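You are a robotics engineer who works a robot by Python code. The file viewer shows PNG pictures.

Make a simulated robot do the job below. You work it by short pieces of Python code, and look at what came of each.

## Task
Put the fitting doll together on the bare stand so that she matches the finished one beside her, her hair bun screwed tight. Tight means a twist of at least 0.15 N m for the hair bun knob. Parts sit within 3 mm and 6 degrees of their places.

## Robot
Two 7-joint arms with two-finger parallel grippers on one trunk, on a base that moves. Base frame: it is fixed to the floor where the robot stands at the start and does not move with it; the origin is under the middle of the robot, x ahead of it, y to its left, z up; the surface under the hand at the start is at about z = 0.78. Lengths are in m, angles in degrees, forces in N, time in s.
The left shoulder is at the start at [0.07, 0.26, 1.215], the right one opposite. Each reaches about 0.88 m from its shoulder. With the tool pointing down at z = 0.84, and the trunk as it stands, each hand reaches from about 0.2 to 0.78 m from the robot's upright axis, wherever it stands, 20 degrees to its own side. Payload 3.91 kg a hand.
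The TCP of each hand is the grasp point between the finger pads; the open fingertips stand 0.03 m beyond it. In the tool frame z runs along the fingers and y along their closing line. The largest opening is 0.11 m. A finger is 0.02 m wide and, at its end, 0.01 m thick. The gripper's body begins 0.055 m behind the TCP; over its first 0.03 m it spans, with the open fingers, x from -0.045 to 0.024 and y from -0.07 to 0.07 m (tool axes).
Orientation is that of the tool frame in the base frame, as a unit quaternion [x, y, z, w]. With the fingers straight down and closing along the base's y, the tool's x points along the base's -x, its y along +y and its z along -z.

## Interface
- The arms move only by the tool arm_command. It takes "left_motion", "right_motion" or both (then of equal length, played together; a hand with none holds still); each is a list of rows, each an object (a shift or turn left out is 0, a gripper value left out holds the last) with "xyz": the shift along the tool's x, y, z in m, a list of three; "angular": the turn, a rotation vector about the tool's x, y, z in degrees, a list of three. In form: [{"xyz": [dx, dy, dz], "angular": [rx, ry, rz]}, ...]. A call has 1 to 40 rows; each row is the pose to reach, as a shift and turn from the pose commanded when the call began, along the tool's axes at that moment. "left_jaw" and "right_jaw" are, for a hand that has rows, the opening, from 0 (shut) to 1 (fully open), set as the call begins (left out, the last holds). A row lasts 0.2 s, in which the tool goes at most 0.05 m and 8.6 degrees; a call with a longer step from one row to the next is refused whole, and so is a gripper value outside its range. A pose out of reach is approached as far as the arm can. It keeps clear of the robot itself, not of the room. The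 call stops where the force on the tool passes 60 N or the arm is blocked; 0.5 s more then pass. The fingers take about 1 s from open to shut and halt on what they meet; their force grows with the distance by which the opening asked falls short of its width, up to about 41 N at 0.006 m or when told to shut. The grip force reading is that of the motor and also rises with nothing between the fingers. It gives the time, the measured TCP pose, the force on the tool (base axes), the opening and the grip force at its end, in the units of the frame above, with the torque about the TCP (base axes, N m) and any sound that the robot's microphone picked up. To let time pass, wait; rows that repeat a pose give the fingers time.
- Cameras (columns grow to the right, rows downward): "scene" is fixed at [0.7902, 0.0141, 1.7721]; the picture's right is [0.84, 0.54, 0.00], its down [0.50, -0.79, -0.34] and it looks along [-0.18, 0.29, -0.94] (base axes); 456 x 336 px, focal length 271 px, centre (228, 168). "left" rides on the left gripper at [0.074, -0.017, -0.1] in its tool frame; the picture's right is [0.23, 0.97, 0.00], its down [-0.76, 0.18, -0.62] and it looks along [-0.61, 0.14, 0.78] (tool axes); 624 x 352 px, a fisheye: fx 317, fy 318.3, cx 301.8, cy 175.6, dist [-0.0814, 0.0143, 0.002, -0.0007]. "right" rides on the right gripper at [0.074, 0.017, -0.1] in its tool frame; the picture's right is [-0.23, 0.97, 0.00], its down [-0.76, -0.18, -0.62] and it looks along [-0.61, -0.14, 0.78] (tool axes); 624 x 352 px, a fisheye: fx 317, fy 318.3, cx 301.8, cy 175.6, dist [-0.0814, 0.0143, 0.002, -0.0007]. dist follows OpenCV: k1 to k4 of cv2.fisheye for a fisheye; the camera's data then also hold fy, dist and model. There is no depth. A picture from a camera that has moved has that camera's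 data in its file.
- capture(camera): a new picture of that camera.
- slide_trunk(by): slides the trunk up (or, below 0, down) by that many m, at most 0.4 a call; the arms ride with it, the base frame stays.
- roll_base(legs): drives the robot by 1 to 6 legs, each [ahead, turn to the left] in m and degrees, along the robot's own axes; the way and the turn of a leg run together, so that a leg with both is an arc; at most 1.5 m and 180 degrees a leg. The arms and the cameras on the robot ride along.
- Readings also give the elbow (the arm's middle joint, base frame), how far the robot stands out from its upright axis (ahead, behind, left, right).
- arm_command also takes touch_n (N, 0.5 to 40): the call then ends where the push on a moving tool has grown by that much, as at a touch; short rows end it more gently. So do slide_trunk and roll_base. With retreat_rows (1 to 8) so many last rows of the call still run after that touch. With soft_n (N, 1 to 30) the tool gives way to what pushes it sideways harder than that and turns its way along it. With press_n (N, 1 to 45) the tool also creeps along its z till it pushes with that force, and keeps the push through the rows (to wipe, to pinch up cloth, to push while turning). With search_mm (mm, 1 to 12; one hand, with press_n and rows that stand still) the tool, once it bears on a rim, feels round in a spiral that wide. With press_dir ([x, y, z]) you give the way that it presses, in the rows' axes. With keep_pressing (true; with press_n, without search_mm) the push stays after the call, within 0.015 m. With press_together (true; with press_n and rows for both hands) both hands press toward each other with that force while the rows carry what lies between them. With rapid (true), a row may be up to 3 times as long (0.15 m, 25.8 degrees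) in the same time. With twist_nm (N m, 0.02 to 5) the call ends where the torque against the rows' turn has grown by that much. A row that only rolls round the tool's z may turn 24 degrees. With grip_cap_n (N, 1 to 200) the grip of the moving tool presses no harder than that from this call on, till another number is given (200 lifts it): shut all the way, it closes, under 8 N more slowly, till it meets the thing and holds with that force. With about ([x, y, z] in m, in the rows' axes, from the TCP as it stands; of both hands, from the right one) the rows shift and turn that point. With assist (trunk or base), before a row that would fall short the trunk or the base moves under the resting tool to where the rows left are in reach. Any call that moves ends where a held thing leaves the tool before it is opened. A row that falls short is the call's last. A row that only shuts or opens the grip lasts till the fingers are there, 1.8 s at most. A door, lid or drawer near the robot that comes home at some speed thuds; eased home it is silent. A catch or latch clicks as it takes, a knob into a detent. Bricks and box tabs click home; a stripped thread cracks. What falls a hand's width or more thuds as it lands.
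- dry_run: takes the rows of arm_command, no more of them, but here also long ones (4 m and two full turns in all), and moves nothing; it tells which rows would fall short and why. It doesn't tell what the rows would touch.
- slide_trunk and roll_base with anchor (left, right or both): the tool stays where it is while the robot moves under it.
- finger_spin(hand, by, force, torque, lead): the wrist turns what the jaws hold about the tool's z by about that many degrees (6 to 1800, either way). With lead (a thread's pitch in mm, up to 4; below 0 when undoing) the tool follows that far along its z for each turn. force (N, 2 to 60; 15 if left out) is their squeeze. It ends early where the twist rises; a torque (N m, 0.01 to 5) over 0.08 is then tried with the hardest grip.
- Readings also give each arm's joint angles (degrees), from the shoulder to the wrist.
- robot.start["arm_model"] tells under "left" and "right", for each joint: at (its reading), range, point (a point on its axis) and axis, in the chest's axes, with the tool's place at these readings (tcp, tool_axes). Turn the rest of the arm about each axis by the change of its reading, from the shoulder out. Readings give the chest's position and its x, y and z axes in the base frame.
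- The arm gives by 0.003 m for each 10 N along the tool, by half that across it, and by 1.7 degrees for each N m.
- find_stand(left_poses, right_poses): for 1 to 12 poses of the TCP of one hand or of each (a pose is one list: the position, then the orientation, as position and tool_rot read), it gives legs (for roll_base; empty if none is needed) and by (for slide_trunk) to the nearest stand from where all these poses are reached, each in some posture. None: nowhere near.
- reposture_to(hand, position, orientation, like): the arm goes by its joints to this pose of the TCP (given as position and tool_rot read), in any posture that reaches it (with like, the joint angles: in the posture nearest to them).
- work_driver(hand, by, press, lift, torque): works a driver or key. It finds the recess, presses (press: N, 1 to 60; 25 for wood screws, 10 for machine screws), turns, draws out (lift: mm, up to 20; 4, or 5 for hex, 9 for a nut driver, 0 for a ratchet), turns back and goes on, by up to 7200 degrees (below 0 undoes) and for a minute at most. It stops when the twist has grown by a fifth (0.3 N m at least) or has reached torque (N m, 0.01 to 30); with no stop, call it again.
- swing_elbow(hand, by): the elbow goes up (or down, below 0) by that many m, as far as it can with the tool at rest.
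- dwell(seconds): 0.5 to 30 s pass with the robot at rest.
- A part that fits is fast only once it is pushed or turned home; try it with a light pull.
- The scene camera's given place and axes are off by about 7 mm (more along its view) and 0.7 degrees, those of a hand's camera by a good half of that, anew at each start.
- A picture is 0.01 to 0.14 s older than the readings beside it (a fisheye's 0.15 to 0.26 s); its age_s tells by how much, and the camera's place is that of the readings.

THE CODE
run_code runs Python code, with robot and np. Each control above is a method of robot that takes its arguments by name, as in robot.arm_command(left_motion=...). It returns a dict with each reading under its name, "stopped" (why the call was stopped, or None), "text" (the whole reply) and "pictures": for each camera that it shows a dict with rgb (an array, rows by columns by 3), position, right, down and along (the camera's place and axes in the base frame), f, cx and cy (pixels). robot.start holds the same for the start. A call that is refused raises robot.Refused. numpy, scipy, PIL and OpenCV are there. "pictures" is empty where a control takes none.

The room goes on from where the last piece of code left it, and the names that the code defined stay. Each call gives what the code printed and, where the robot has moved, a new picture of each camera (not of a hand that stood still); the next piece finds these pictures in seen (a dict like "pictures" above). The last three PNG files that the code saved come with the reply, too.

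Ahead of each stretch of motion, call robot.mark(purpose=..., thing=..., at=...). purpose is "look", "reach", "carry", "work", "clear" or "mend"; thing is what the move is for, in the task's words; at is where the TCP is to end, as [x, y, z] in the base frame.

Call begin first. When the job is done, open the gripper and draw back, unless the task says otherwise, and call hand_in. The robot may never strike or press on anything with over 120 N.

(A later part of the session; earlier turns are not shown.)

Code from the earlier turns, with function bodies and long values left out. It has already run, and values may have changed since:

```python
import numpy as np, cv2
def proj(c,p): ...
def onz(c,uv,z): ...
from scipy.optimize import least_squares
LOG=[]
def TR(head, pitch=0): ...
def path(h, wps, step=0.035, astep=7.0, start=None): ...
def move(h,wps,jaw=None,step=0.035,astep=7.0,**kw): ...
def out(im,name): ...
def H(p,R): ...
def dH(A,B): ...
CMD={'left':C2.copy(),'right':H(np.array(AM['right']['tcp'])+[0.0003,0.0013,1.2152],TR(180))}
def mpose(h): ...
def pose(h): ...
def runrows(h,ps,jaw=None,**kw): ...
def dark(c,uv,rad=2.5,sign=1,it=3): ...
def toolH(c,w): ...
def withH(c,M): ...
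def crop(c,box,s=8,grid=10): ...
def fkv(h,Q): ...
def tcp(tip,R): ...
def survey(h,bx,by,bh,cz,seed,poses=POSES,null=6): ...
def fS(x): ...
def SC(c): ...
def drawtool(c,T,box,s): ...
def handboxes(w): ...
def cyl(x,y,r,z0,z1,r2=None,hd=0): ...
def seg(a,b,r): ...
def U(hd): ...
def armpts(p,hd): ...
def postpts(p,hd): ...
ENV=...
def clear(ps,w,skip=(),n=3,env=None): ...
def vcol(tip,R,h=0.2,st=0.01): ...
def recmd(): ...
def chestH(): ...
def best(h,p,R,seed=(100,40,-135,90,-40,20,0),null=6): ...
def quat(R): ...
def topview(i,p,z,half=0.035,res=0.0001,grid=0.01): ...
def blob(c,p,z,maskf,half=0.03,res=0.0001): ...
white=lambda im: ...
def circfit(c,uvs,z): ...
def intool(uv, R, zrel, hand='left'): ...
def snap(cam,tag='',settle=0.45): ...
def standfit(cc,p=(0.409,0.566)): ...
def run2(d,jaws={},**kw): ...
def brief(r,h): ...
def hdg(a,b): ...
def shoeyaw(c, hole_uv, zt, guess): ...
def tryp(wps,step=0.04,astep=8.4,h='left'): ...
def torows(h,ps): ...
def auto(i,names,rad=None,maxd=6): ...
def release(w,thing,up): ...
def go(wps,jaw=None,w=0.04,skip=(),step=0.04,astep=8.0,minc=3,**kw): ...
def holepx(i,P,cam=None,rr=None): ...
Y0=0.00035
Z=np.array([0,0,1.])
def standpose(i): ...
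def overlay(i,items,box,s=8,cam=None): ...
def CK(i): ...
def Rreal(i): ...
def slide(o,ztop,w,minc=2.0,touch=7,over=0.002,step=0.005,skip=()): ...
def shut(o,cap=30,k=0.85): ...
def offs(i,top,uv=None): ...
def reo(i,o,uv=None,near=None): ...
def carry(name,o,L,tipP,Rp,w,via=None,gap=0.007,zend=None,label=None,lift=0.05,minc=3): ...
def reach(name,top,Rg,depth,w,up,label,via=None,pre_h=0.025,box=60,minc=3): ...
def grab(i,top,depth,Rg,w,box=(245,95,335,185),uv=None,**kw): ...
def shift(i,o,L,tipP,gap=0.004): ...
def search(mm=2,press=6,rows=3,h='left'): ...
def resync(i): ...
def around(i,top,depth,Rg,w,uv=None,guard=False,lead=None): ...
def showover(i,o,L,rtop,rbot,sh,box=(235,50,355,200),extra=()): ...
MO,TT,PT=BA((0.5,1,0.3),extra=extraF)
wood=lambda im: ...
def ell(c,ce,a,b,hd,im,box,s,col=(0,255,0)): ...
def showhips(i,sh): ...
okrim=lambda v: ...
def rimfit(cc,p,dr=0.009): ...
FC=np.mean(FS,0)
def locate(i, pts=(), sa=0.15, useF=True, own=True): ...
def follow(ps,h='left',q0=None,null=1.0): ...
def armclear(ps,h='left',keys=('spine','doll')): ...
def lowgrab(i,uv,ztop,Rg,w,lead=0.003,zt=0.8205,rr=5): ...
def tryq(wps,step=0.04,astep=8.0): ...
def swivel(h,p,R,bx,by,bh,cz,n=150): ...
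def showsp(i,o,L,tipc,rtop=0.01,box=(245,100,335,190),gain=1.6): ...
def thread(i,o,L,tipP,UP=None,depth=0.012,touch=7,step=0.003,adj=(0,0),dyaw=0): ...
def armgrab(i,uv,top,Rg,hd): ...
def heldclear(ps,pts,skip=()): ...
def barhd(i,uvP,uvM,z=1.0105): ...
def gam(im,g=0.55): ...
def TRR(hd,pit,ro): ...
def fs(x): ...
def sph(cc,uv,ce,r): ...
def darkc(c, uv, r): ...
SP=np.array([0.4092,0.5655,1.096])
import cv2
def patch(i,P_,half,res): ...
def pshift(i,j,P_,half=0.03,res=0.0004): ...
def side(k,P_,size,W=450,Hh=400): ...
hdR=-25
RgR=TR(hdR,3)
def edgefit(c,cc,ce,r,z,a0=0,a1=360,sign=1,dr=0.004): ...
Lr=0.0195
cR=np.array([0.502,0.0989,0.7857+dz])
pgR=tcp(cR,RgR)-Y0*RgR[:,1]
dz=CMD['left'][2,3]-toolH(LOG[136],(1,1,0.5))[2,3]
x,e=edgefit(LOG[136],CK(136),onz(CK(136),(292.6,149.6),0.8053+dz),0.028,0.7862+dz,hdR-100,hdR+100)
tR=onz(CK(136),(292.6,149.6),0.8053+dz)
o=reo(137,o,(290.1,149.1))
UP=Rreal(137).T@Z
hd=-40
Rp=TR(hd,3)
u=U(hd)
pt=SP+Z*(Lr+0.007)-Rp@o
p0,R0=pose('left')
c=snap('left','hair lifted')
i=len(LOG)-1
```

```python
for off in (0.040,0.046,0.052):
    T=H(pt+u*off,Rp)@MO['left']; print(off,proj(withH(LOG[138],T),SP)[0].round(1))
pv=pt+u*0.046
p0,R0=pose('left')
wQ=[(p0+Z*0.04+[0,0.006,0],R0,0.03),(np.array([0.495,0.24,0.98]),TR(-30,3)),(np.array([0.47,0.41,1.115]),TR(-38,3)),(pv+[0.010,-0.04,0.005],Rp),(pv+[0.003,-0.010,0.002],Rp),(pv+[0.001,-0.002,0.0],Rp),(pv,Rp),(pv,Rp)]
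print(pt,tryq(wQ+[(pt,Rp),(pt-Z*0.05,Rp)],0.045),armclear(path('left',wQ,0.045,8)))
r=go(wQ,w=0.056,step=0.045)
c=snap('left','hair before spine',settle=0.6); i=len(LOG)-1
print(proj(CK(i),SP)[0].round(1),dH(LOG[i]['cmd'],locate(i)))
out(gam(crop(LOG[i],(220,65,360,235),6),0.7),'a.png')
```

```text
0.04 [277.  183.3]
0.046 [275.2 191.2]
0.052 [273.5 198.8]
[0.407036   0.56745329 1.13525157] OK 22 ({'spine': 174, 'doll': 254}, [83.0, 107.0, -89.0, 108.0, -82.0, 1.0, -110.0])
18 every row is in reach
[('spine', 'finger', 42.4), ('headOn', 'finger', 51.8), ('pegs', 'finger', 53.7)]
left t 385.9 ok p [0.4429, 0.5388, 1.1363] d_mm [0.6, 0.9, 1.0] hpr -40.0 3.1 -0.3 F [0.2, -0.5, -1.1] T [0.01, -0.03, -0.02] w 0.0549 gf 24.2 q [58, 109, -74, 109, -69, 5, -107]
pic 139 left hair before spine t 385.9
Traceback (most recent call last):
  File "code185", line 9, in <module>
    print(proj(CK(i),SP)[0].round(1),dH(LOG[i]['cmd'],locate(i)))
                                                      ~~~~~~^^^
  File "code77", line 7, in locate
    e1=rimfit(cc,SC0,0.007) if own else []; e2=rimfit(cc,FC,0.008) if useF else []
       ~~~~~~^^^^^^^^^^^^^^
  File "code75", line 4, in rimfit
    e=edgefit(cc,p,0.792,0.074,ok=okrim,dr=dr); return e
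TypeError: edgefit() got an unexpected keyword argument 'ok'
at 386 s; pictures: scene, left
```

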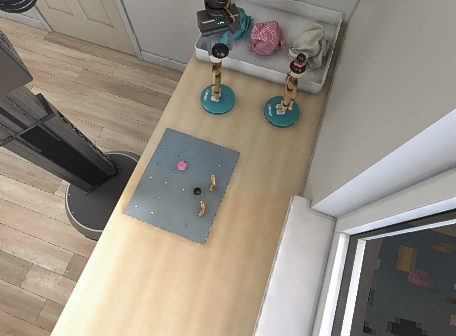

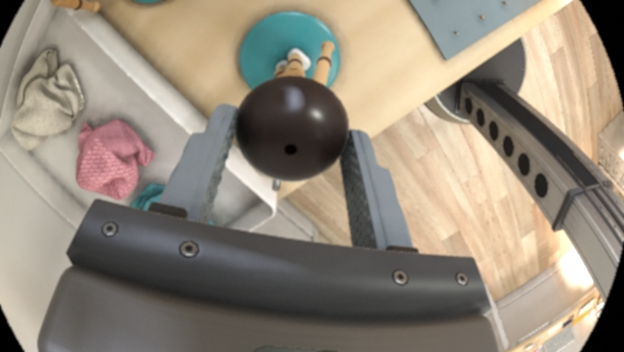

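```python
import linecache,ast,textwrap
circfit=edgefit
found=[]
for k,v in list(linecache.cache.items()):
    if k.startswith('code') and len(v)==4:
        src=''.join(v[2])
        if 'def edgefit(' in src:
            for n in ast.walk(ast.parse(src)):
                if isinstance(n,ast.FunctionDef) and n.name=='edgefit': found.append((int(k[4:]),ast.get_source_segment(src,n)))
found.sort(); print([(k,s.split('\n')[0]) for k,s in found])
old=[s for k,s in found if 'ok=' in s.split('\n')[0]]
if old: exec(textwrap.dedent(old[-1]),globals())
i=139
try: print(proj(CK(i),SP)[0].round(1),dH(LOG[i]['cmd'],locate(i,useF=False)))
except Exception as e: print('locate',e)
out(gam(crop(LOG[i],(250,135,320,205),12),0.8),'a.png')
```

```text
[(26, 'def edgefit(c,p,z,r0,chan=lambda im:im[...,0]-im[...,1],dr=0.006,ok=None,n=180):'), (181, 'def edgefit(c,cc,ce,r,z,a0=0,a1=360,sign=1,dr=0.004):')]
locate: tool - cmd mm [0.8 0.1 1.7] rot [-0.02 -0.04 -0.  ] sd [0.9 0.9 0.4] n 122 0 pt res []
[275.3 191.4] ([0.65, -0.62, -1.69], [0.18, 0.11, -0.01])
at 386 s; pictures: a.png
```

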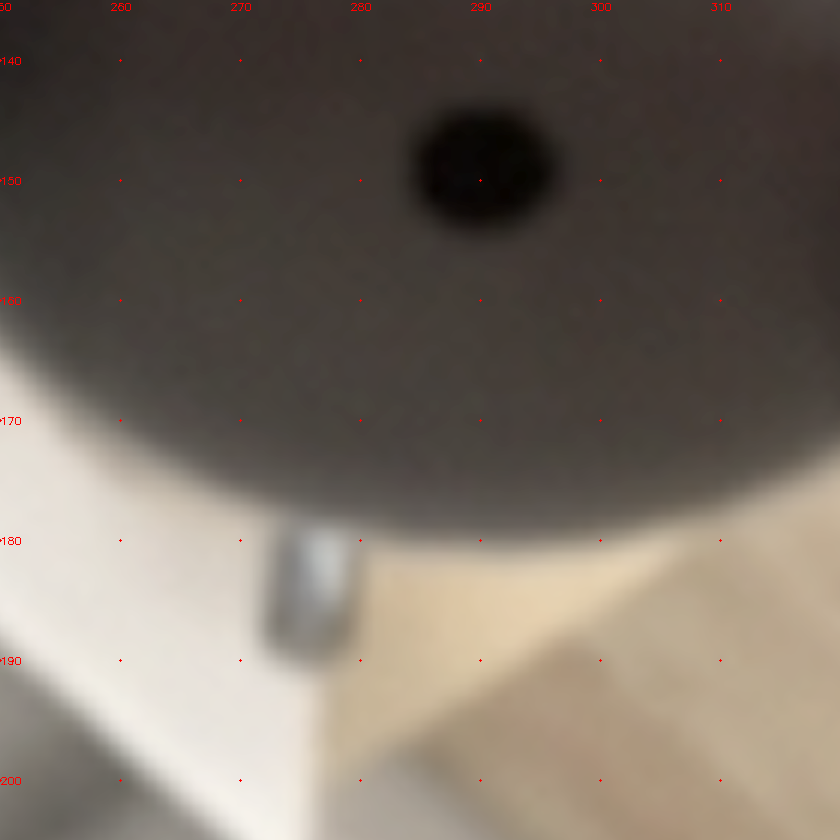

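```python
for z in (1.092,1.093,1.094,1.095): print(z,onz(CK(139),(275.5,188.7),z).round(4))
o=reo(139,o,(290.2,149.0))
tipc=onz(CK(139),(275.5,188.7),1.0935)
i=shift(139,o,Lr,tipc,gap=0.005)
print(dH(LOG[i]['cmd'],locate(i,useF=False)))
FE={'stand':np.r_[SP[:2]+0.05*U(-20)[:2],0.792],'traycorner':onz(CK(139),(446,57),0.7857)}
for k,P_ in FE.items(): print(k,pshift(139,i,P_,0.03))
out(np.vstack([np.hstack([patch(k,P_,0.03,0.0002) for P_ in FE.values()]) for k in (139,i)]),'b.png')
```

```text
1.092 [0.4083 0.5662 1.092 ]
1.093 [0.4089 0.5657 1.093 ]
1.094 [0.4096 0.5653 1.094 ]
1.095 [0.4102 0.5649 1.095 ]
px [290.2 149. ] in tool mm [ 2.3  0.1 12.9]
shift mm [-35.2  29.6  -9.5]
left t 388.7 ok p [0.4068, 0.5678, 1.1321] d_mm [-0.2, 0.3, 1.4] hpr -40.0 3.1 -0.3 F [0.3, -1.0, -0.5] T [0.02, -0.02, -0.05] w 0.0549 gf 24.1 q [57, 115, -80, 109, -63, 7, -112]
pic 140 left shifted t 388.7
locate: tool - cmd mm [ 1.3 -0.6  1.1] rot [-0.03  0.03  0.  ] sd [0.9 0.9 0.3] n 73 0 pt res []
([1.46, -0.34, -0.98], [0.16, 0.04, 0.02])
stand None
traycorner [-1.25  0.78  0.99]
at 389 s; pictures: scene, left, b.png
```

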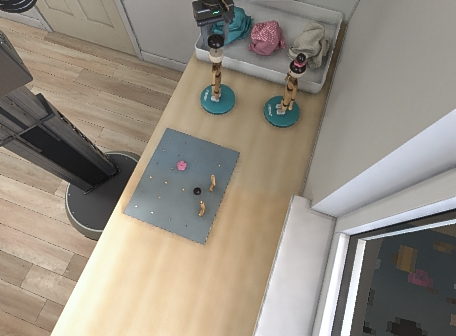

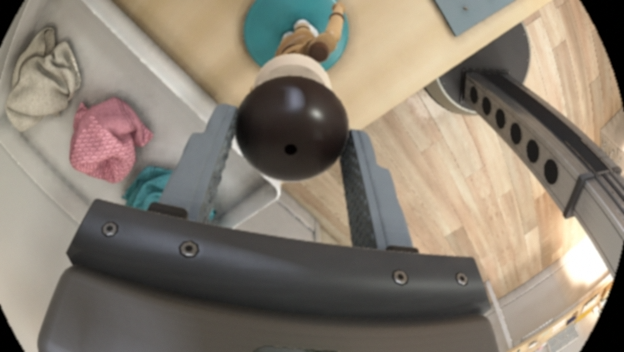

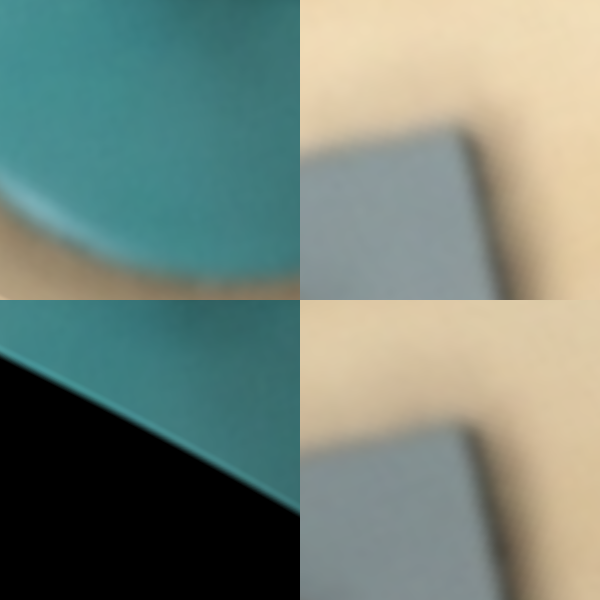

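```python
tipc2=np.array([0.4082,0.5664,1.0935]); cc=CK(140)
box=(250,45,340,95); s=12; im=np.ascontiguousarray(crop(LOG[140],box,s))
def dots(im,W,col,cc=cc,box=box,s=s):
    for q in proj(cc,W): cv2.circle(im,(int((q[0]-box[0]+0.0)*s),int((q[1]-box[1]+0.0)*s)),2,col,-1)
ang=np.arange(0,360,6.0)
dots(im,np.array([np.r_[tipc2[:2],1.0535]+0.0233*U(a) for a in ang]),(255,0,255))
ce=np.r_[tipc2[:2],1.0535-0.0118]; C0=np.array(cc['position']); v=ce-C0; d=np.linalg.norm(v); v/=d; e1=np.cross(v,Z); e1/=np.linalg.norm(e1); e2=np.cross(v,e1); Rr=0.0258
dots(im,np.array([ce-v*Rr*Rr/d+Rr*np.sqrt(1-(Rr/d)**2)*(np.cos(a)*e1+np.sin(a)*e2) for a in np.radians(ang)]),(0,0,255))
out(im,'a.png')
```

```text
at 389 s; pictures: a.png
```

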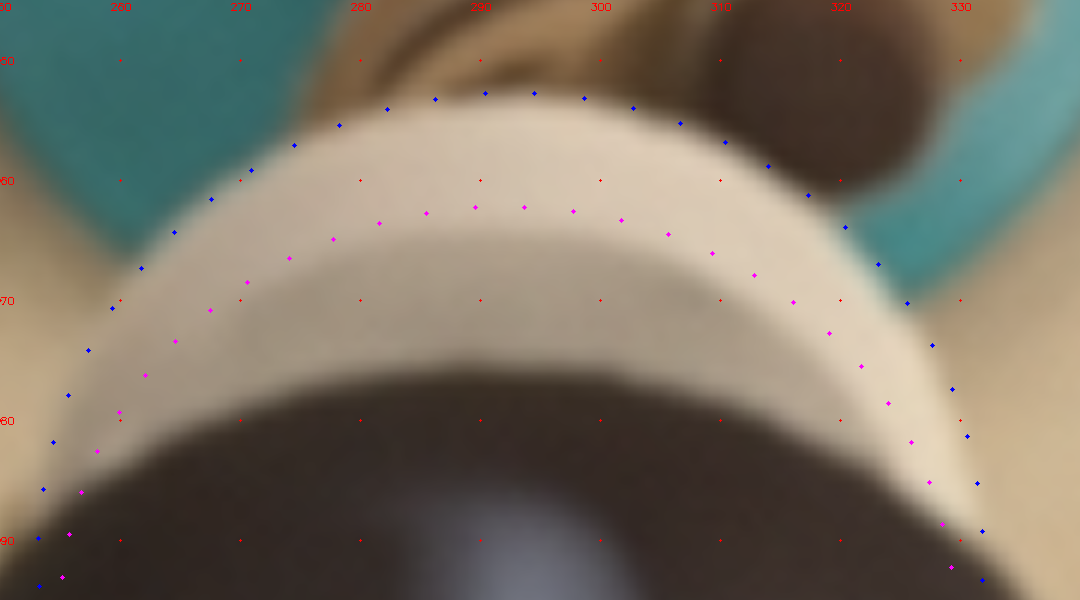

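```python
r=thread(140,o,Lr,tipc2,UP,depth=0.018,touch=5,step=0.003)
c=snap('left','hair threaded'); i=len(LOG)-1
out(gam(crop(LOG[i],(220,50,360,200),6),0.7),'a.png')
```

```text
tilt fix deg 0.15
foot to tip mm [-1.   0.9 -5. ]
left t 391.2 ok p [0.4054, 0.5693, 1.108] d_mm [-0.6, 0.9, 0.2] hpr -40.0 3.1 -0.3 F [-0.3, 0.0, -0.1] T [0.03, -0.02, 0.0] w 0.0549 gf 24.4 q [57, 113, -85, 108, -59, 5, -113]
foot below tip mm 17.8
pic 141 left hair threaded t 391.2
at 391 s; pictures: scene, left, a.png
```

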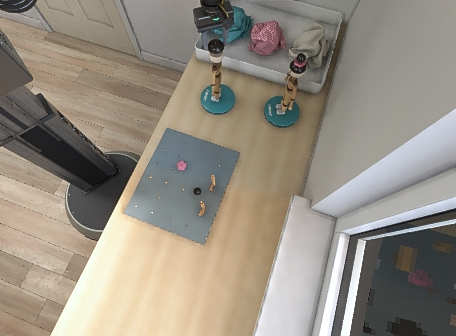

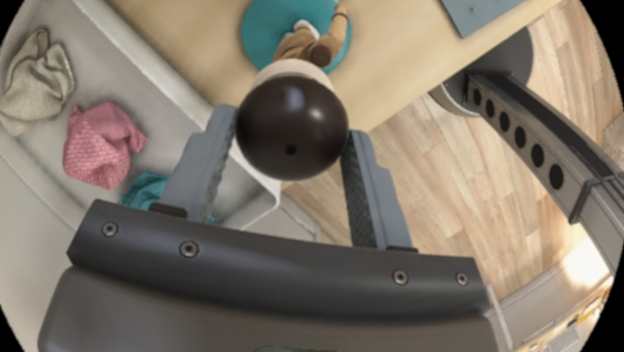

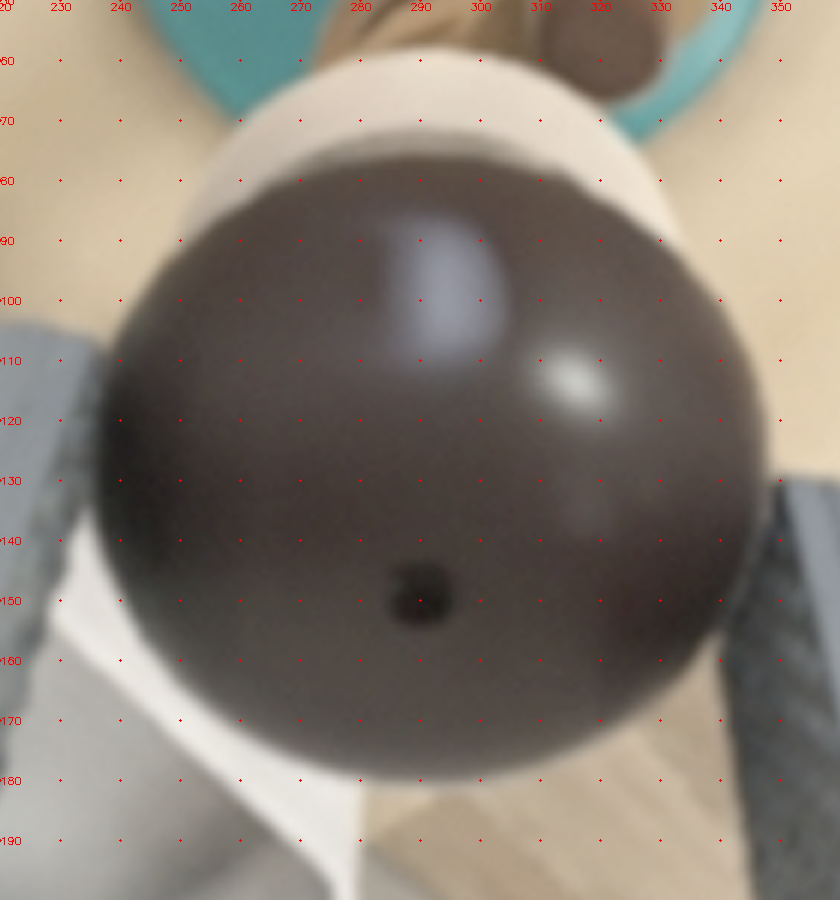

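```python
r=slide(o,1.0735,0.056,minc=0.5,touch=4,over=0.004,step=0.004,skip=('spine','headOn'))
c=snap('left','hair down'); i=len(LOG)-1
print('top z',(mpose('left')[0]+Rreal(i)@o)[2], r['stopped'])
out(gam(crop(LOG[i],(220,50,360,210),5),0.7),'a.png')
```

```text
goes to 1.0823 short of seat mm -4.0
left t 393.3 STOP p [0.4074, 0.5688, 1.0876] d_mm [1.4, 0.4, -0.0] hpr -40.0 3.1 -0.2 F [-0.4, -0.2, 0.9] T [-0.01, -0.02, 0.02] w 0.0549 gf 23.5 q [56, 112, -88, 107, -55, 4, -113]
   > stopped in row 7 (left hand): the force on the tool changed by as much as was asked; the commanded pose now lies on the row's line, as far along as the tool got
pic 142 left hair down t 393.3
top z 1.0748554770504173 stopped in row 7 (left hand): the force on the tool changed by as much as was asked; the commanded pose now lies on the row's line, as far along as the tool got
at 393 s; pictures: scene, left, a.png
```

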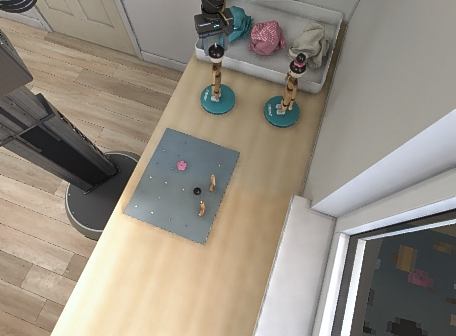

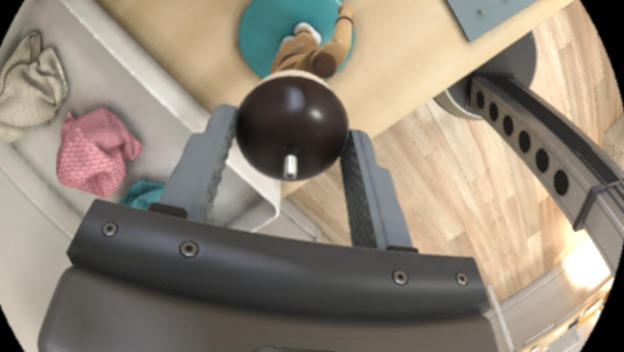

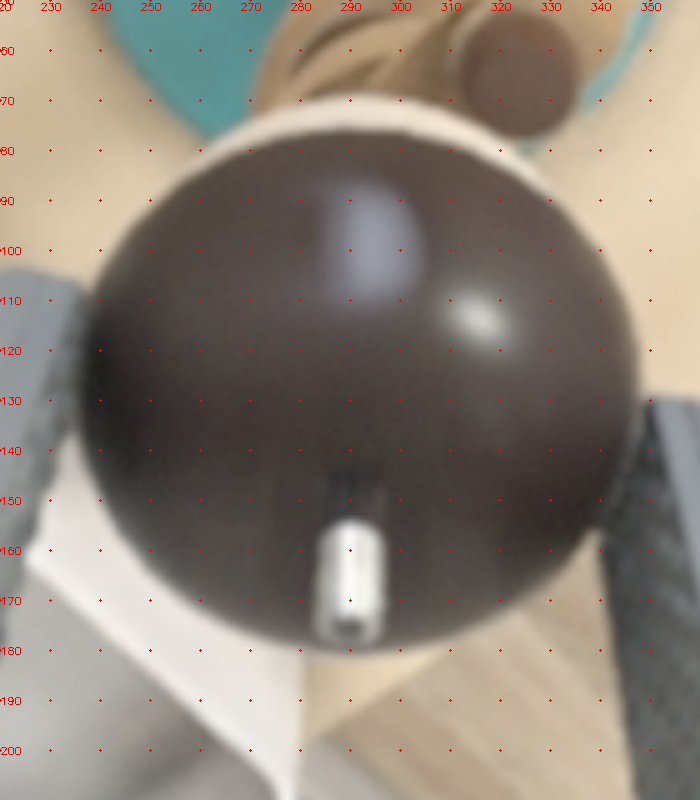

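```python
FLW=np.array([0.4583,0.2315,0.795])
def petals(i,ce,z,rr=(0.014,0.018)):
    from scipy.ndimage import map_coordinates as mc
    cc=CK(i); im=LOG[i]['rgb'].astype(float); pk=(im[...,0]-im[...,1])/(im.sum(2)+30)
    A=np.arange(0,360,2.0); out_=[]
    Rr=np.arange(0.008,0.023,0.0001)
    for a in A:
        uv=proj(cc,np.r_[ce[:2],z]+Rr[:,None]*U(a)); v=mc(pk,[uv[:,1],uv[:,0]],order=1); th=(v[:10].mean()+v[-10:].mean())/2; out_.append(Rr[np.argmax(v<th)])
    out_=np.array(out_); c5=(out_*np.exp(5j*np.radians(A))).mean(); c1=2*(out_*np.exp(1j*np.radians(A))).mean()
    return round(np.degrees(np.angle(c5))/5%72,1),out_.mean().round(4),round(2*abs(c5),4),np.round([ce[0]+c1.real,ce[1]+c1.imag],4)
for k in (113,114,115,121,128,129): print(k,petals(k,FLW,0.793))
ims=[topview(k,np.r_[FC[:2],z],z,0.04,0.0002) for k,z in ((86,1.088),(124,1.088),(125,1.088))]
out(np.hstack([gam(x,0.7) for x in ims]),'a.png')
out(topview(114,FLW,0.795,0.03,0.0001),'b.png')
```

```text
113 (np.float64(45.1), np.float64(0.019), np.float64(0.0012), array([0.4591, 0.2302]))
114 (np.float64(45.4), np.float64(0.019), np.float64(0.0012), array([0.458 , 0.2298]))
115 (np.float64(44.9), np.float64(0.0191), np.float64(0.0011), array([0.4593, 0.23  ]))
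121 (np.float64(47.1), np.float64(0.0189), np.float64(0.0009), array([0.4582, 0.2317]))
128 (np.float64(30.1), np.float64(0.0182), np.float64(0.0003), array([0.4595, 0.2287]))
129 (np.float64(44.8), np.float64(0.0192), np.float64(0.001), array([0.4592, 0.2296]))
at 393 s; pictures: a.png, b.png
```

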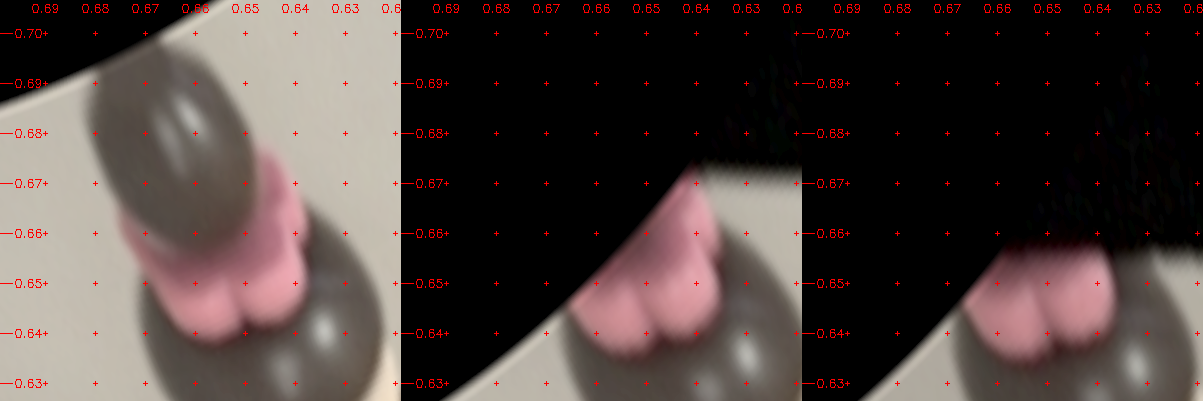

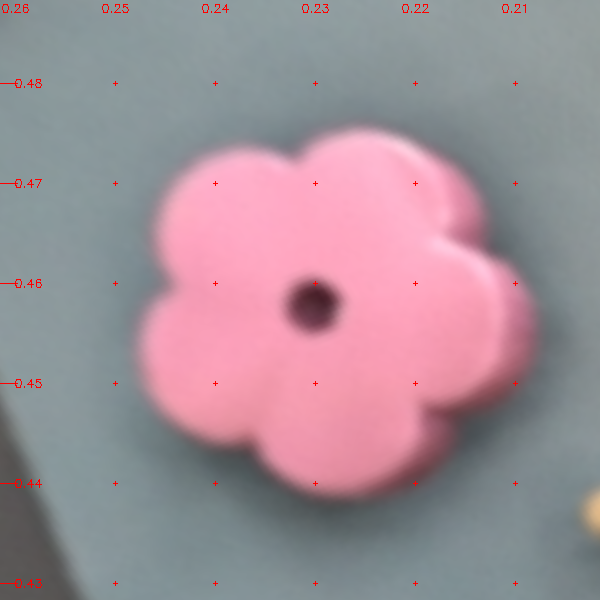

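```python
ENV['hairOn']=np.vstack([cyl(SP[0],SP[1],0.028,1.054,1.060),cyl(SP[0],SP[1],0.021,1.060,1.068),cyl(SP[0],SP[1],0.010,1.068,1.0745)])
topF=np.array([0.459,0.2302,0.7955]); hdF=-80.7; RgF=TR(hdF,14)
pgF=tcp(np.r_[topF[:2],0.79]+0.002*U(hdF),RgF); pgF[2]=0.8205; preF=pgF+Z*0.03
p0,R0=pose('left')
wF=[(p0+Z*0.012,R0,0.012),(p0+Z*0.045+[0.002,-0.003,0],R0,0.033),(p0+Z*0.055+[0.02,-0.05,0],TR(-44,4)),(np.array([0.45,0.40,1.085]),TR(-56,8)),(np.array([0.457,0.30,0.965]),TR(-72,12)),(preF+[0,0.014,0.035],RgF),(preF+[0,0.002,0.012],RgF),(preF+Z*0.003,RgF),(preF,RgF),(preF,RgF)]
ps,ok=tryp(wF,0.045,8.3); print(clear(ps[1:],0.068,n=5),clear(ps[1:],0.048,n=3)); print(preF, armclear(ps)); print(clear([(pgF,RgF)],0.048,n=4),clear([(pgF,RgF)],0.035,n=4))
```

```text
19 every row is in reach
[('hairOn', 'finger', 21.2), ('spine', 'finger', 24.3), ('pegs', 'finger', 26.9), ('flower', 'finger', 27.8), ('headOn', 'finger', 30.8)] [('spine', 'finger', 17.1), ('hairOn', 'finger', 17.2), ('flower', 'finger', 24.3)]
[0.45815034 0.23538855 0.8505    ] ({'spine': 112, 'doll': 250}, [37.0, 62.0, -86.0, 101.0, -36.0, -21.0, -130.0])
[('flower', 'finger', 3.8), ('pegs', 'finger', 7.7), ('bun', 'finger', 70.4), ('postB', 'body', 86.0)] [('flower', 'finger', -2.7), ('pegs', 'finger', 7.7), ('bun', 'finger', 75.4), ('postB', 'body', 86.0)]
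at 393 s; pictures: scene
```

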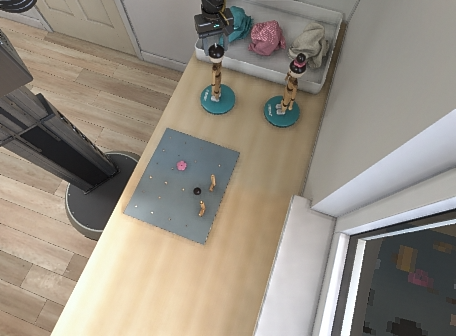

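```python
p0,R0=release(0.066,'hair',0.045)
robot.mark(purpose='reach',thing='flower',at=pgF.tolist())
r=go(wF,jaw=0.066/0.11,w=0.066,step=0.045,astep=8.3)
c=snap('left','pre flower'); i=len(LOG)-1; uv=proj(CK(i),topF)[0]; print(uv.round(1),petals(i,topF,0.7945))
out(crop(c,(uv[0]-50,uv[1]-50,uv[0]+50,uv[1]+50),8),'a.png')
```

```text
left t 394.1 ok p [0.4074, 0.5687, 1.0875] d_mm [1.4, 0.3, -0.1] hpr -40.5 3.0 -0.4 F [0.9, 0.0, 0.4] T [0.01, 0.01, -0.01] w 0.0658 gf 0.1 q [56, 112, -88, 107, -55, 4, -114]
19 every row is in reach
[('hairOn', 'finger', 20.6), ('spine', 'finger', 23.5), ('pegs', 'finger', 26.7)]
left t 398.2 ok p [0.4567, 0.2366, 0.8493] d_mm [-1.5, 1.2, -1.2] hpr -80.8 14.0 -0.0 F [0.5, 0.2, 0.2] T [-0.02, 0.0, 0.03] w 0.0658 gf 0.1 q [39, 62, -89, 101, -34, -21, -129]
pic 143 left pre flower t 398.2
[288.4 122.9] (np.float64(45.5), np.float64(0.0183), np.float64(0.0014), array([0.4598, 0.2297]))
at 398 s; pictures: scene, left, a.png
```

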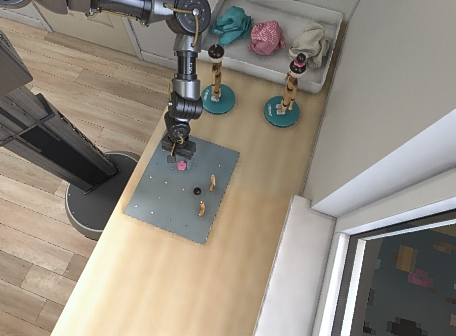

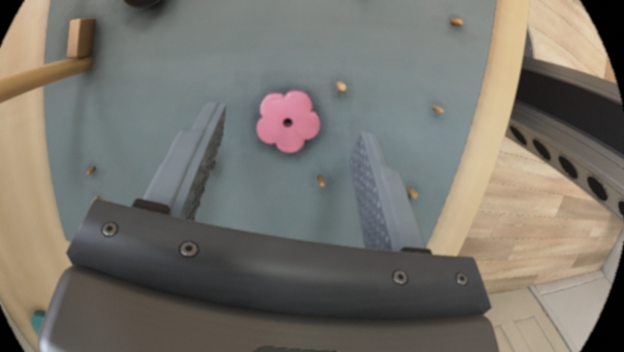

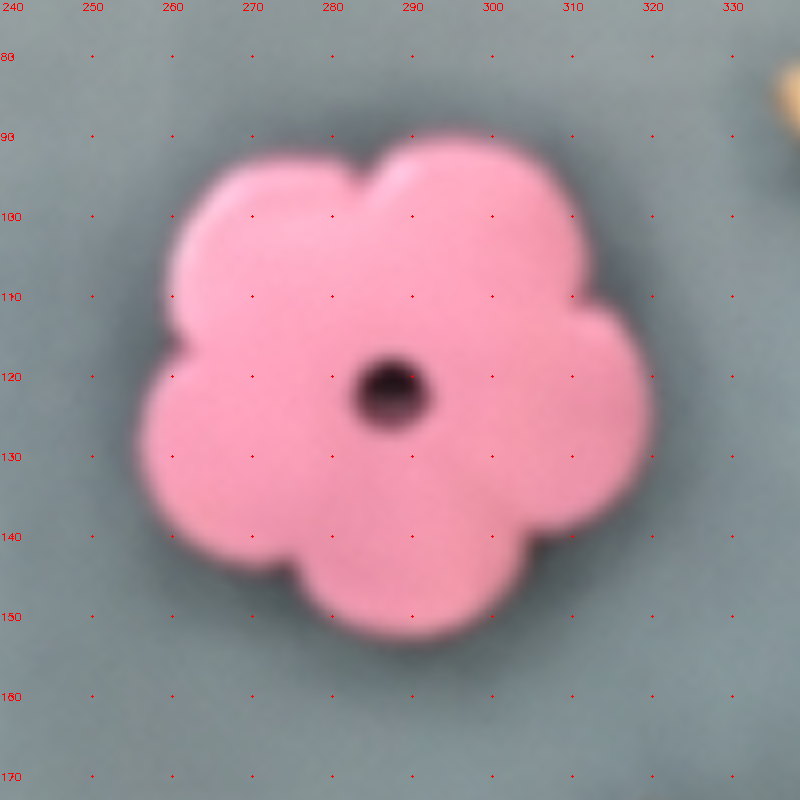

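```python
tF=lowgrab(143,(287.4,122.2),0.7945,RgF,0.047,lead=0.002,zt=0.8195); i=len(LOG)-1
uv=dark(LOG[i],proj(CK(i),tF)[0],5.5); print(proj(CK(i),tF)[0],uv)
out(crop(LOG[i],(230,85,350,195),7),'a.png')
```

```text
[0.4596 0.2301 0.7952] [0.4591 0.2353 0.8202]
left t 400.7 STOP p [0.458, 0.236, 0.8194] d_mm [-1.1, 0.7, -0.8] hpr -80.8 14.1 0.1 F [-0.7, -0.2, -0.2] T [-0.01, 0.0, 0.01] w 0.047 gf 0.0 q [36, 59, -90, 95, -31, -19, -132]
   > stopped in row 8 (left hand): the force on the tool changed by as much as was asked; the commanded pose now lies on the row's line, as far along as the tool got
pic 144 left around t 400.7
[289.98328803 139.8290453 ] (np.float64(289.9760868375626), np.float64(140.70553032300433))
at 401 s; pictures: scene, left, a.png
```

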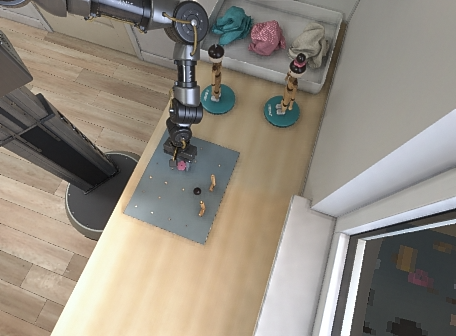

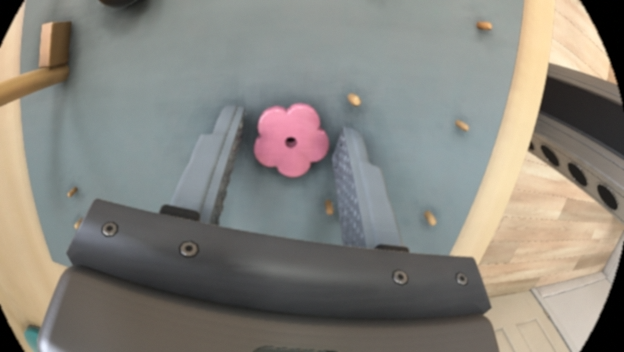

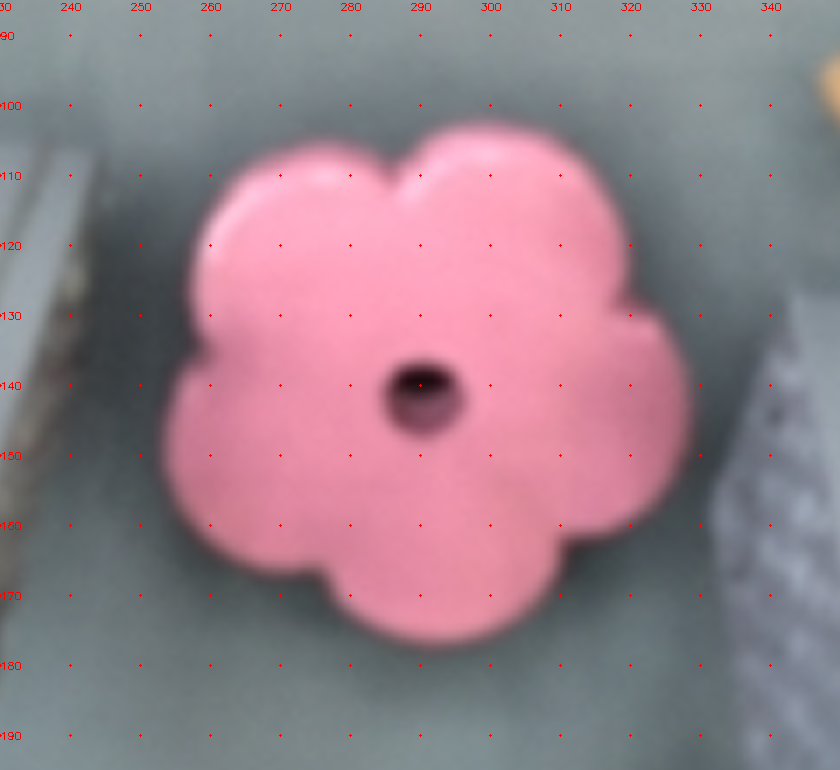

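```python
o=offs(144,tF,(290.5,141.8))
p,R=pose('left'); q=p+R[:,1]*(o[1]+0.00095-Y0)*0.9+Z*0.0004
r=runrows('left',[(q,R)]*2,jaw=0,grip_cap_n=25); c=snap('left','gripped'); i=len(LOG)-1
out(crop(LOG[i],(230,85,350,195),7),'a.png')
```

```text
px [290.5 141.8] in tool mm [-1.9  0.8 25.3]
left t 401.8 ok p [0.4579, 0.2359, 0.8203] d_mm [-0.0, 0.8, -0.3] hpr -80.8 14.1 0.1 F [0.7, 0.1, 1.2] T [0.03, -0.01, -0.03] w 0.0349 gf 23.7 q [36, 59, -90, 95, -31, -19, -132]
pic 145 left gripped t 401.8
at 402 s; pictures: scene, left, a.png
```

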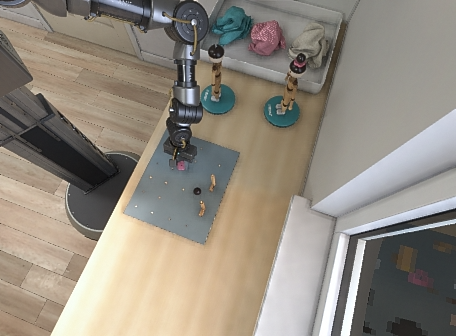

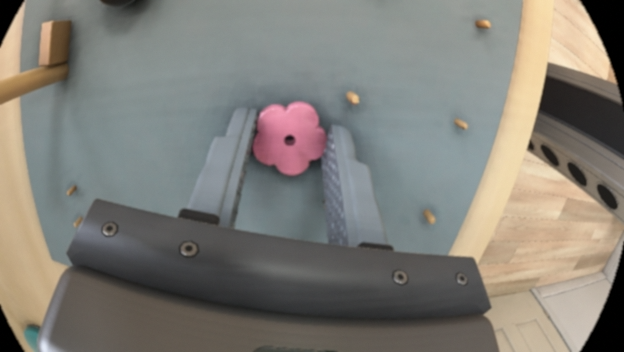

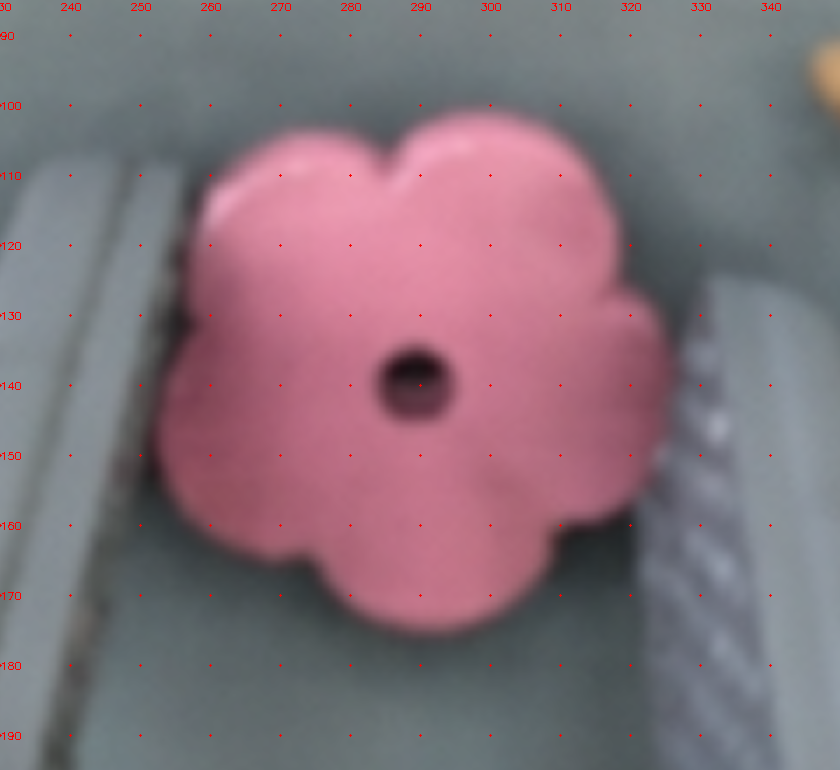

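```python
o=reo(145,o,(289.2,139.8)); UP=Rreal(145).T@Z; Lf=0.009
p,R=pose('left'); pe=petals(145,p+Rreal(145)@o,(p+Rreal(145)@o)[2]-0.001); print(pe)
ENV.pop('flower',None)
hd=hdF+(72.9-45.5); Rp=TR(hd,14); u=U(hd); SP=np.array([0.4090,0.5658,1.095]); pt=SP+Z*(Lf+0.007)-Rp@o; pv=pt+u*0.034
print(proj(withH(LOG[145],H(pv,Rp)@MO['left']),SP)[0])
p0,R0=pose('left')
wQ=[(p0+Z*0.014,R0,0.007),(p0+Z*0.05+[0,0.004,0],R0,0.036),(np.array([0.46,0.31,0.99]),TR(-70,14)),(np.array([0.45,0.43,1.115]),TR(hd-3,14)),(pv+[0.010,-0.04,0.005],Rp),(pv+[0.003,-0.010,0.002],Rp),(pv+[0.001,-0.002,0.0],Rp),(pv,Rp),(pv,Rp)]
print(pt,tryq(wQ+[(pt,Rp),(pt-Z*0.03,Rp)],0.045),armclear(path('left',wQ,0.045,8)))
robot.mark(purpose='carry',thing='flower',at=np.r_[pt[:2],1.0835-(Rp@o)[2]].tolist())
r=go(wQ,w=0.036,step=0.045)
c=snap('left','flower before spine',settle=0.6); i=len(LOG)-1
print(proj(CK(i),SP)[0].round(1))
out(gam(crop(LOG[i],(235,90,345,220),7),0.8),'a.png')
```

```text
px [289.2 139.8] in tool mm [-1.  -0.  25.5]
(np.float64(45.5), np.float64(0.0183), np.float64(0.0013), array([0.4591, 0.2298]))
[276.6223678  186.80080405]
[0.40587893 0.56991947 1.13600567] OK 20 ({'spine': 109, 'doll': 266}, [51.0, 117.0, -81.0, 109.0, -48.0, 15.0, -125.0])
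18 every row is in reach
[('pegs', 'finger', 11.8), ('spine', 'finger', 29.9), ('hairOn', 'finger', 36.0)]
left t 405.6 ok p [0.4239, 0.543, 1.1392] d_mm [-2.3, 0.3, 3.2] hpr -53.5 13.9 -0.2 F [-0.2, 1.5, 0.4] T [0.0, -0.01, -0.06] w 0.0349 gf 23.6 q [53, 117, -81, 110, -50, 15, -125]
pic 146 left flower before spine t 405.6
[277.  186.9]
at 406 s; pictures: scene, left, a.png
```

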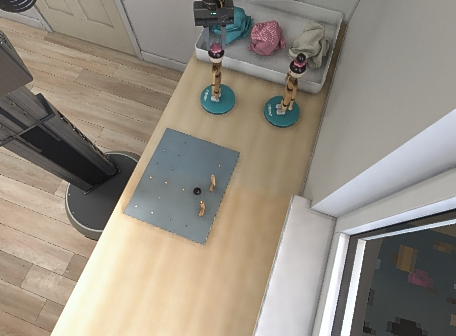

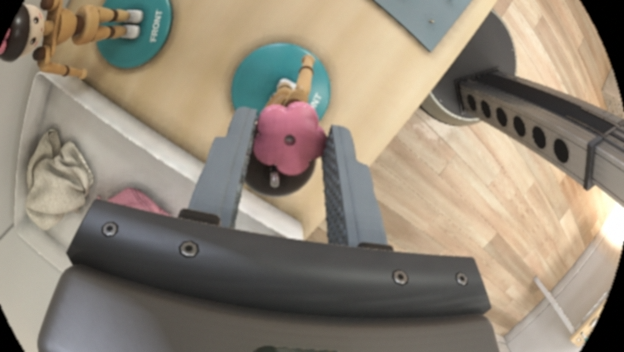

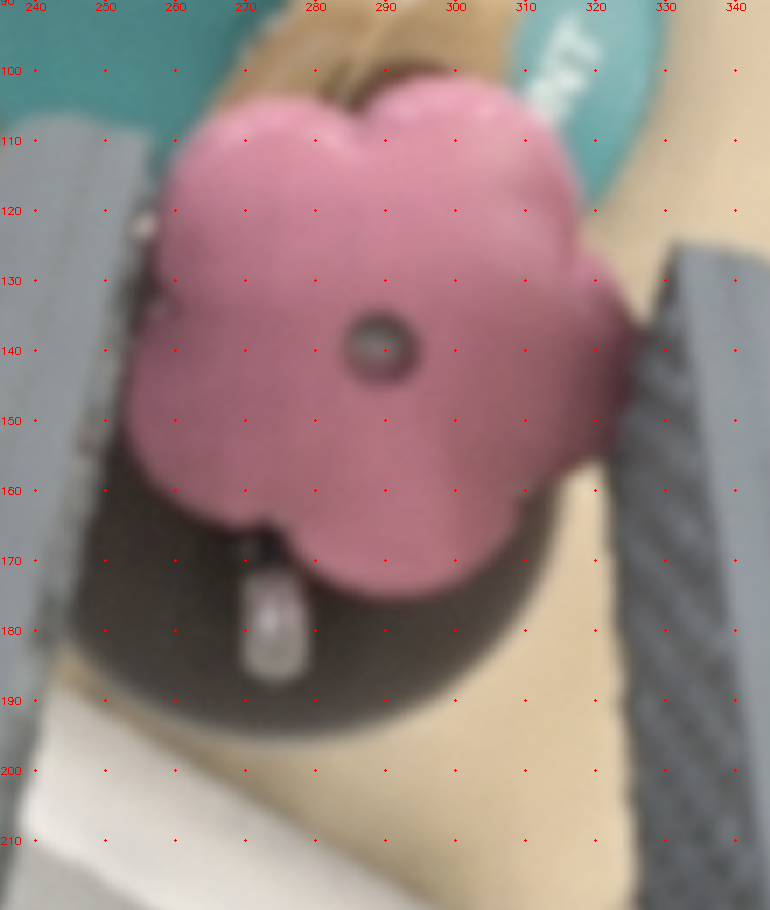

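```python
print(pose('left')[0],mpose('left')[0],LOG[146]['chest'][:3,3],LOG[142]['chest'][:3,3])
T=locate(146); print(dH(LOG[146]['cmd'],toolH(LOG[146],(1,1,0.5))))
for z in (1.091,1.092,1.093,1.095): print(z,onz(CK(146),(274.3,184),z).round(4))
print(onz(withH(LOG[146],T@MO['left']),(274.3,184),1.0945))
```

```text
[0.42619819 0.5426591  1.13600567] [0.4239 0.543  1.1392] [9.0000e-04 3.0000e-04 1.4139e+00] [9.0000e-04 8.0000e-04 1.4142e+00]
locate: tool - cmd mm [ 1.  -0.2  1.6] rot [-0.05  0.46  0.2 ] sd [1.3 0.9 0.4] n 109 92 pt res []
([0.58, 0.9, -2.21], [0.11, 0.0, 0.23])
1.091 [0.41   0.5671 1.091 ]
1.092 [0.4103 0.5668 1.092 ]
1.093 [0.4107 0.5664 1.093 ]
1.095 [0.4114 0.5657 1.095 ]
[0.41112446 0.56620924 1.0945    ]
at 406 s; pictures: none, as the robot has not moved
```

```python
o=reo(146,o,(289.2,139.8))
tipc=onz(CK(146),(274.3,184),1.0927)
i=shift(146,o,Lf,tipc,gap=0.0065)
print(dH(LOG[i]['cmd'],toolH(LOG[i],(1,1,0.5)))); T=locate(i)
showsp(i,o,Lf,tipc,box=(265,112,315,162),gain=1.6)
```

```text
px [289.2 139.8] in tool mm [-1.  -0.  25.5]
shift mm [-18.8  28.   -9.3]
left t 407.8 ok p [0.4077, 0.5713, 1.1351] d_mm [0.3, 0.7, 1.9] hpr -53.5 13.9 -0.2 F [-0.4, 0.6, -0.7] T [-0.01, 0.0, 0.01] w 0.0349 gf 23.8 q [52, 119, -85, 106, -47, 18, -130]
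pic 147 left shifted t 407.8
([0.5, -0.79, -1.59], [0.1, -0.02, 0.23])
locate: tool - cmd mm [0.7 1.  0.5] rot [-0.05  0.17  0.23] sd [1.  0.9 0.4] n 108 82 pt res []
at 408 s; pictures: scene, left, a.png
```

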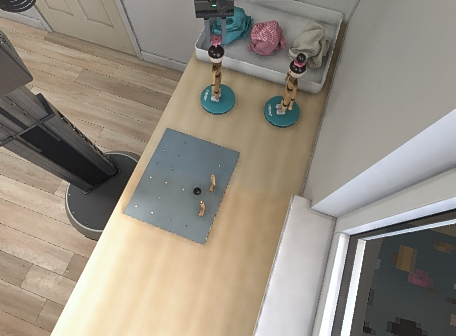

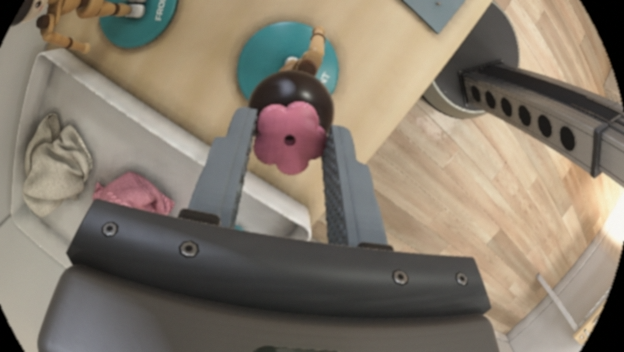

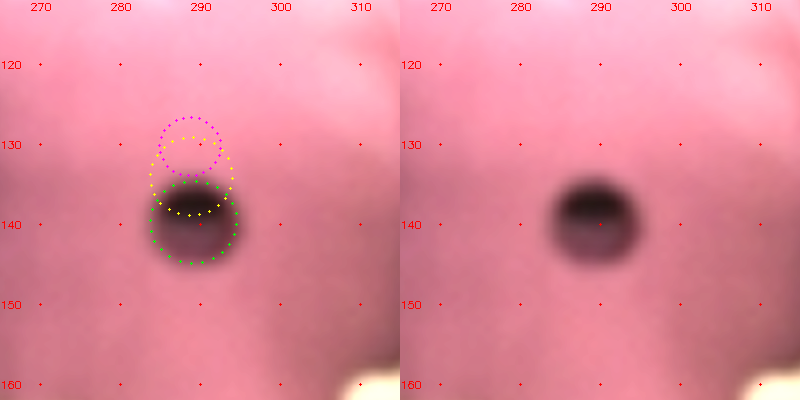

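```python
zr=1.0548-0.0012
x,e=circfit(LOG[147],CK(147),tipc,0.028,zr,hd-75,hd+75); print(x.round(4),e)
def circfix(c,cc,ce,r,z,a0,a1,sign=1,dr=0.004):
    from scipy.ndimage import map_coordinates as mc
    im=c['rgb'].astype(float).mean(2); P=[]
    for a in np.arange(a0,a1,4.0):
        t=np.arange(r-dr,r+dr,0.00005); W=np.r_[ce[:2],z]+t[:,None]*U(a); uv=proj(cc,W); v=mc(im,[uv[:,1],uv[:,0]],order=3); k=(sign*np.gradient(v)).argmax(); P.append(W[k,:2])
    P=np.array(P); s=least_squares(lambda x:(np.hypot(P[:,0]-x[0],P[:,1]-x[1])-r)*1000,ce[:2],loss='soft_l1',f_scale=0.2); return s.x.round(4),np.abs(s.fun).mean().round(2)
for r_ in (0.0278,0.028,0.0282): print(circfix(LOG[147],CK(147),tipc,r_,zr,hd-75,hd+75))
print(tipc)
out(gam(crop(LOG[147],(240,55,345,135),9),0.7),'a.png')
```

```text
[0.409  0.5664 0.0284] 0.36112055313511787
(array([0.4094, 0.5655]), np.float64(0.45))
(array([0.4093, 0.5657]), np.float64(0.45))
(array([0.4091, 0.566 ]), np.float64(0.46))
[0.41055542 0.56652274 1.0927    ]
at 408 s; pictures: a.png
```

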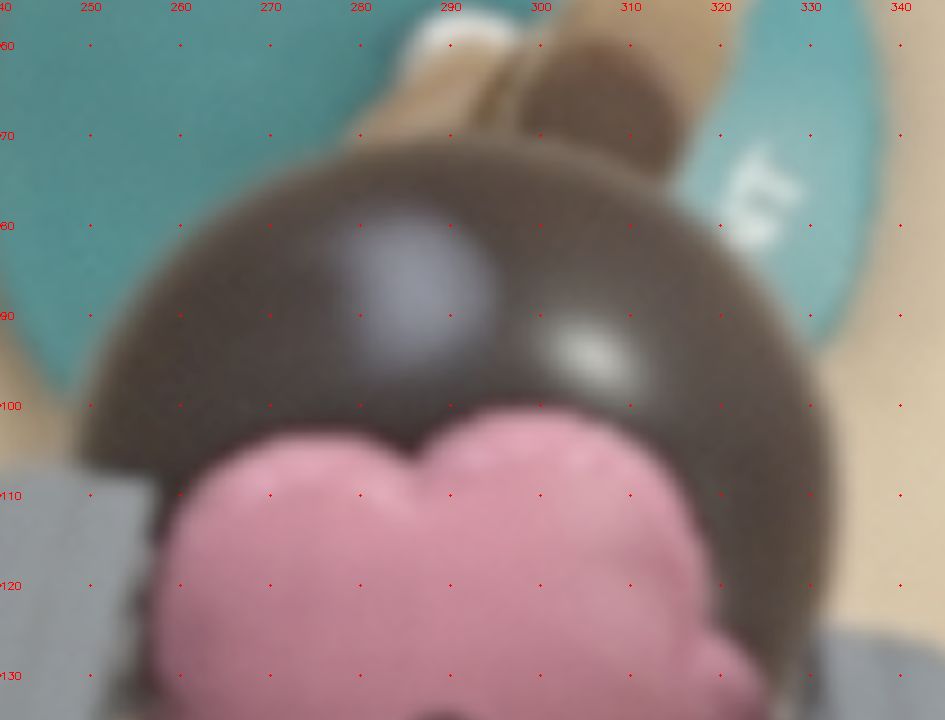

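```python
tipc2=np.array([0.4092,0.5659,1.0935])
r=thread(147,o,Lf,tipc2,UP,depth=0.0225,touch=4,step=0.003)
c=snap('left','flower down'); i=len(LOG)-1
print('top z',(mpose('left')[0]+Rreal(i)@o)[2], r['stopped'])
out(gam(crop(LOG[i],(230,60,350,200),6),0.8),'a.png')
```

```text
tilt fix deg 0.21
foot to tip mm [-1.3 -0.6 -5.7]
left t 410.7 STOP p [0.4055, 0.5704, 1.1087] d_mm [-0.6, 0.3, -0.0] hpr -53.5 13.9 -0.2 F [-0.4, -0.3, 0.3] T [0.0, 0.0, -0.01] w 0.0349 gf 23.9 q [53, 117, -89, 105, -43, 16, -130]
   > stopped in row 11 (left hand): the force on the tool changed by as much as was asked; the commanded pose now lies on the row's line, as far along as the tool got
foot below tip mm 18.8
pic 148 left flower down t 410.7
top z 1.0836946599055286 stopped in row 11 (left hand): the force on the tool changed by as much as was asked; the commanded pose now lies on the row's line, as far along as the tool got
at 411 s; pictures: scene, left, a.png
```

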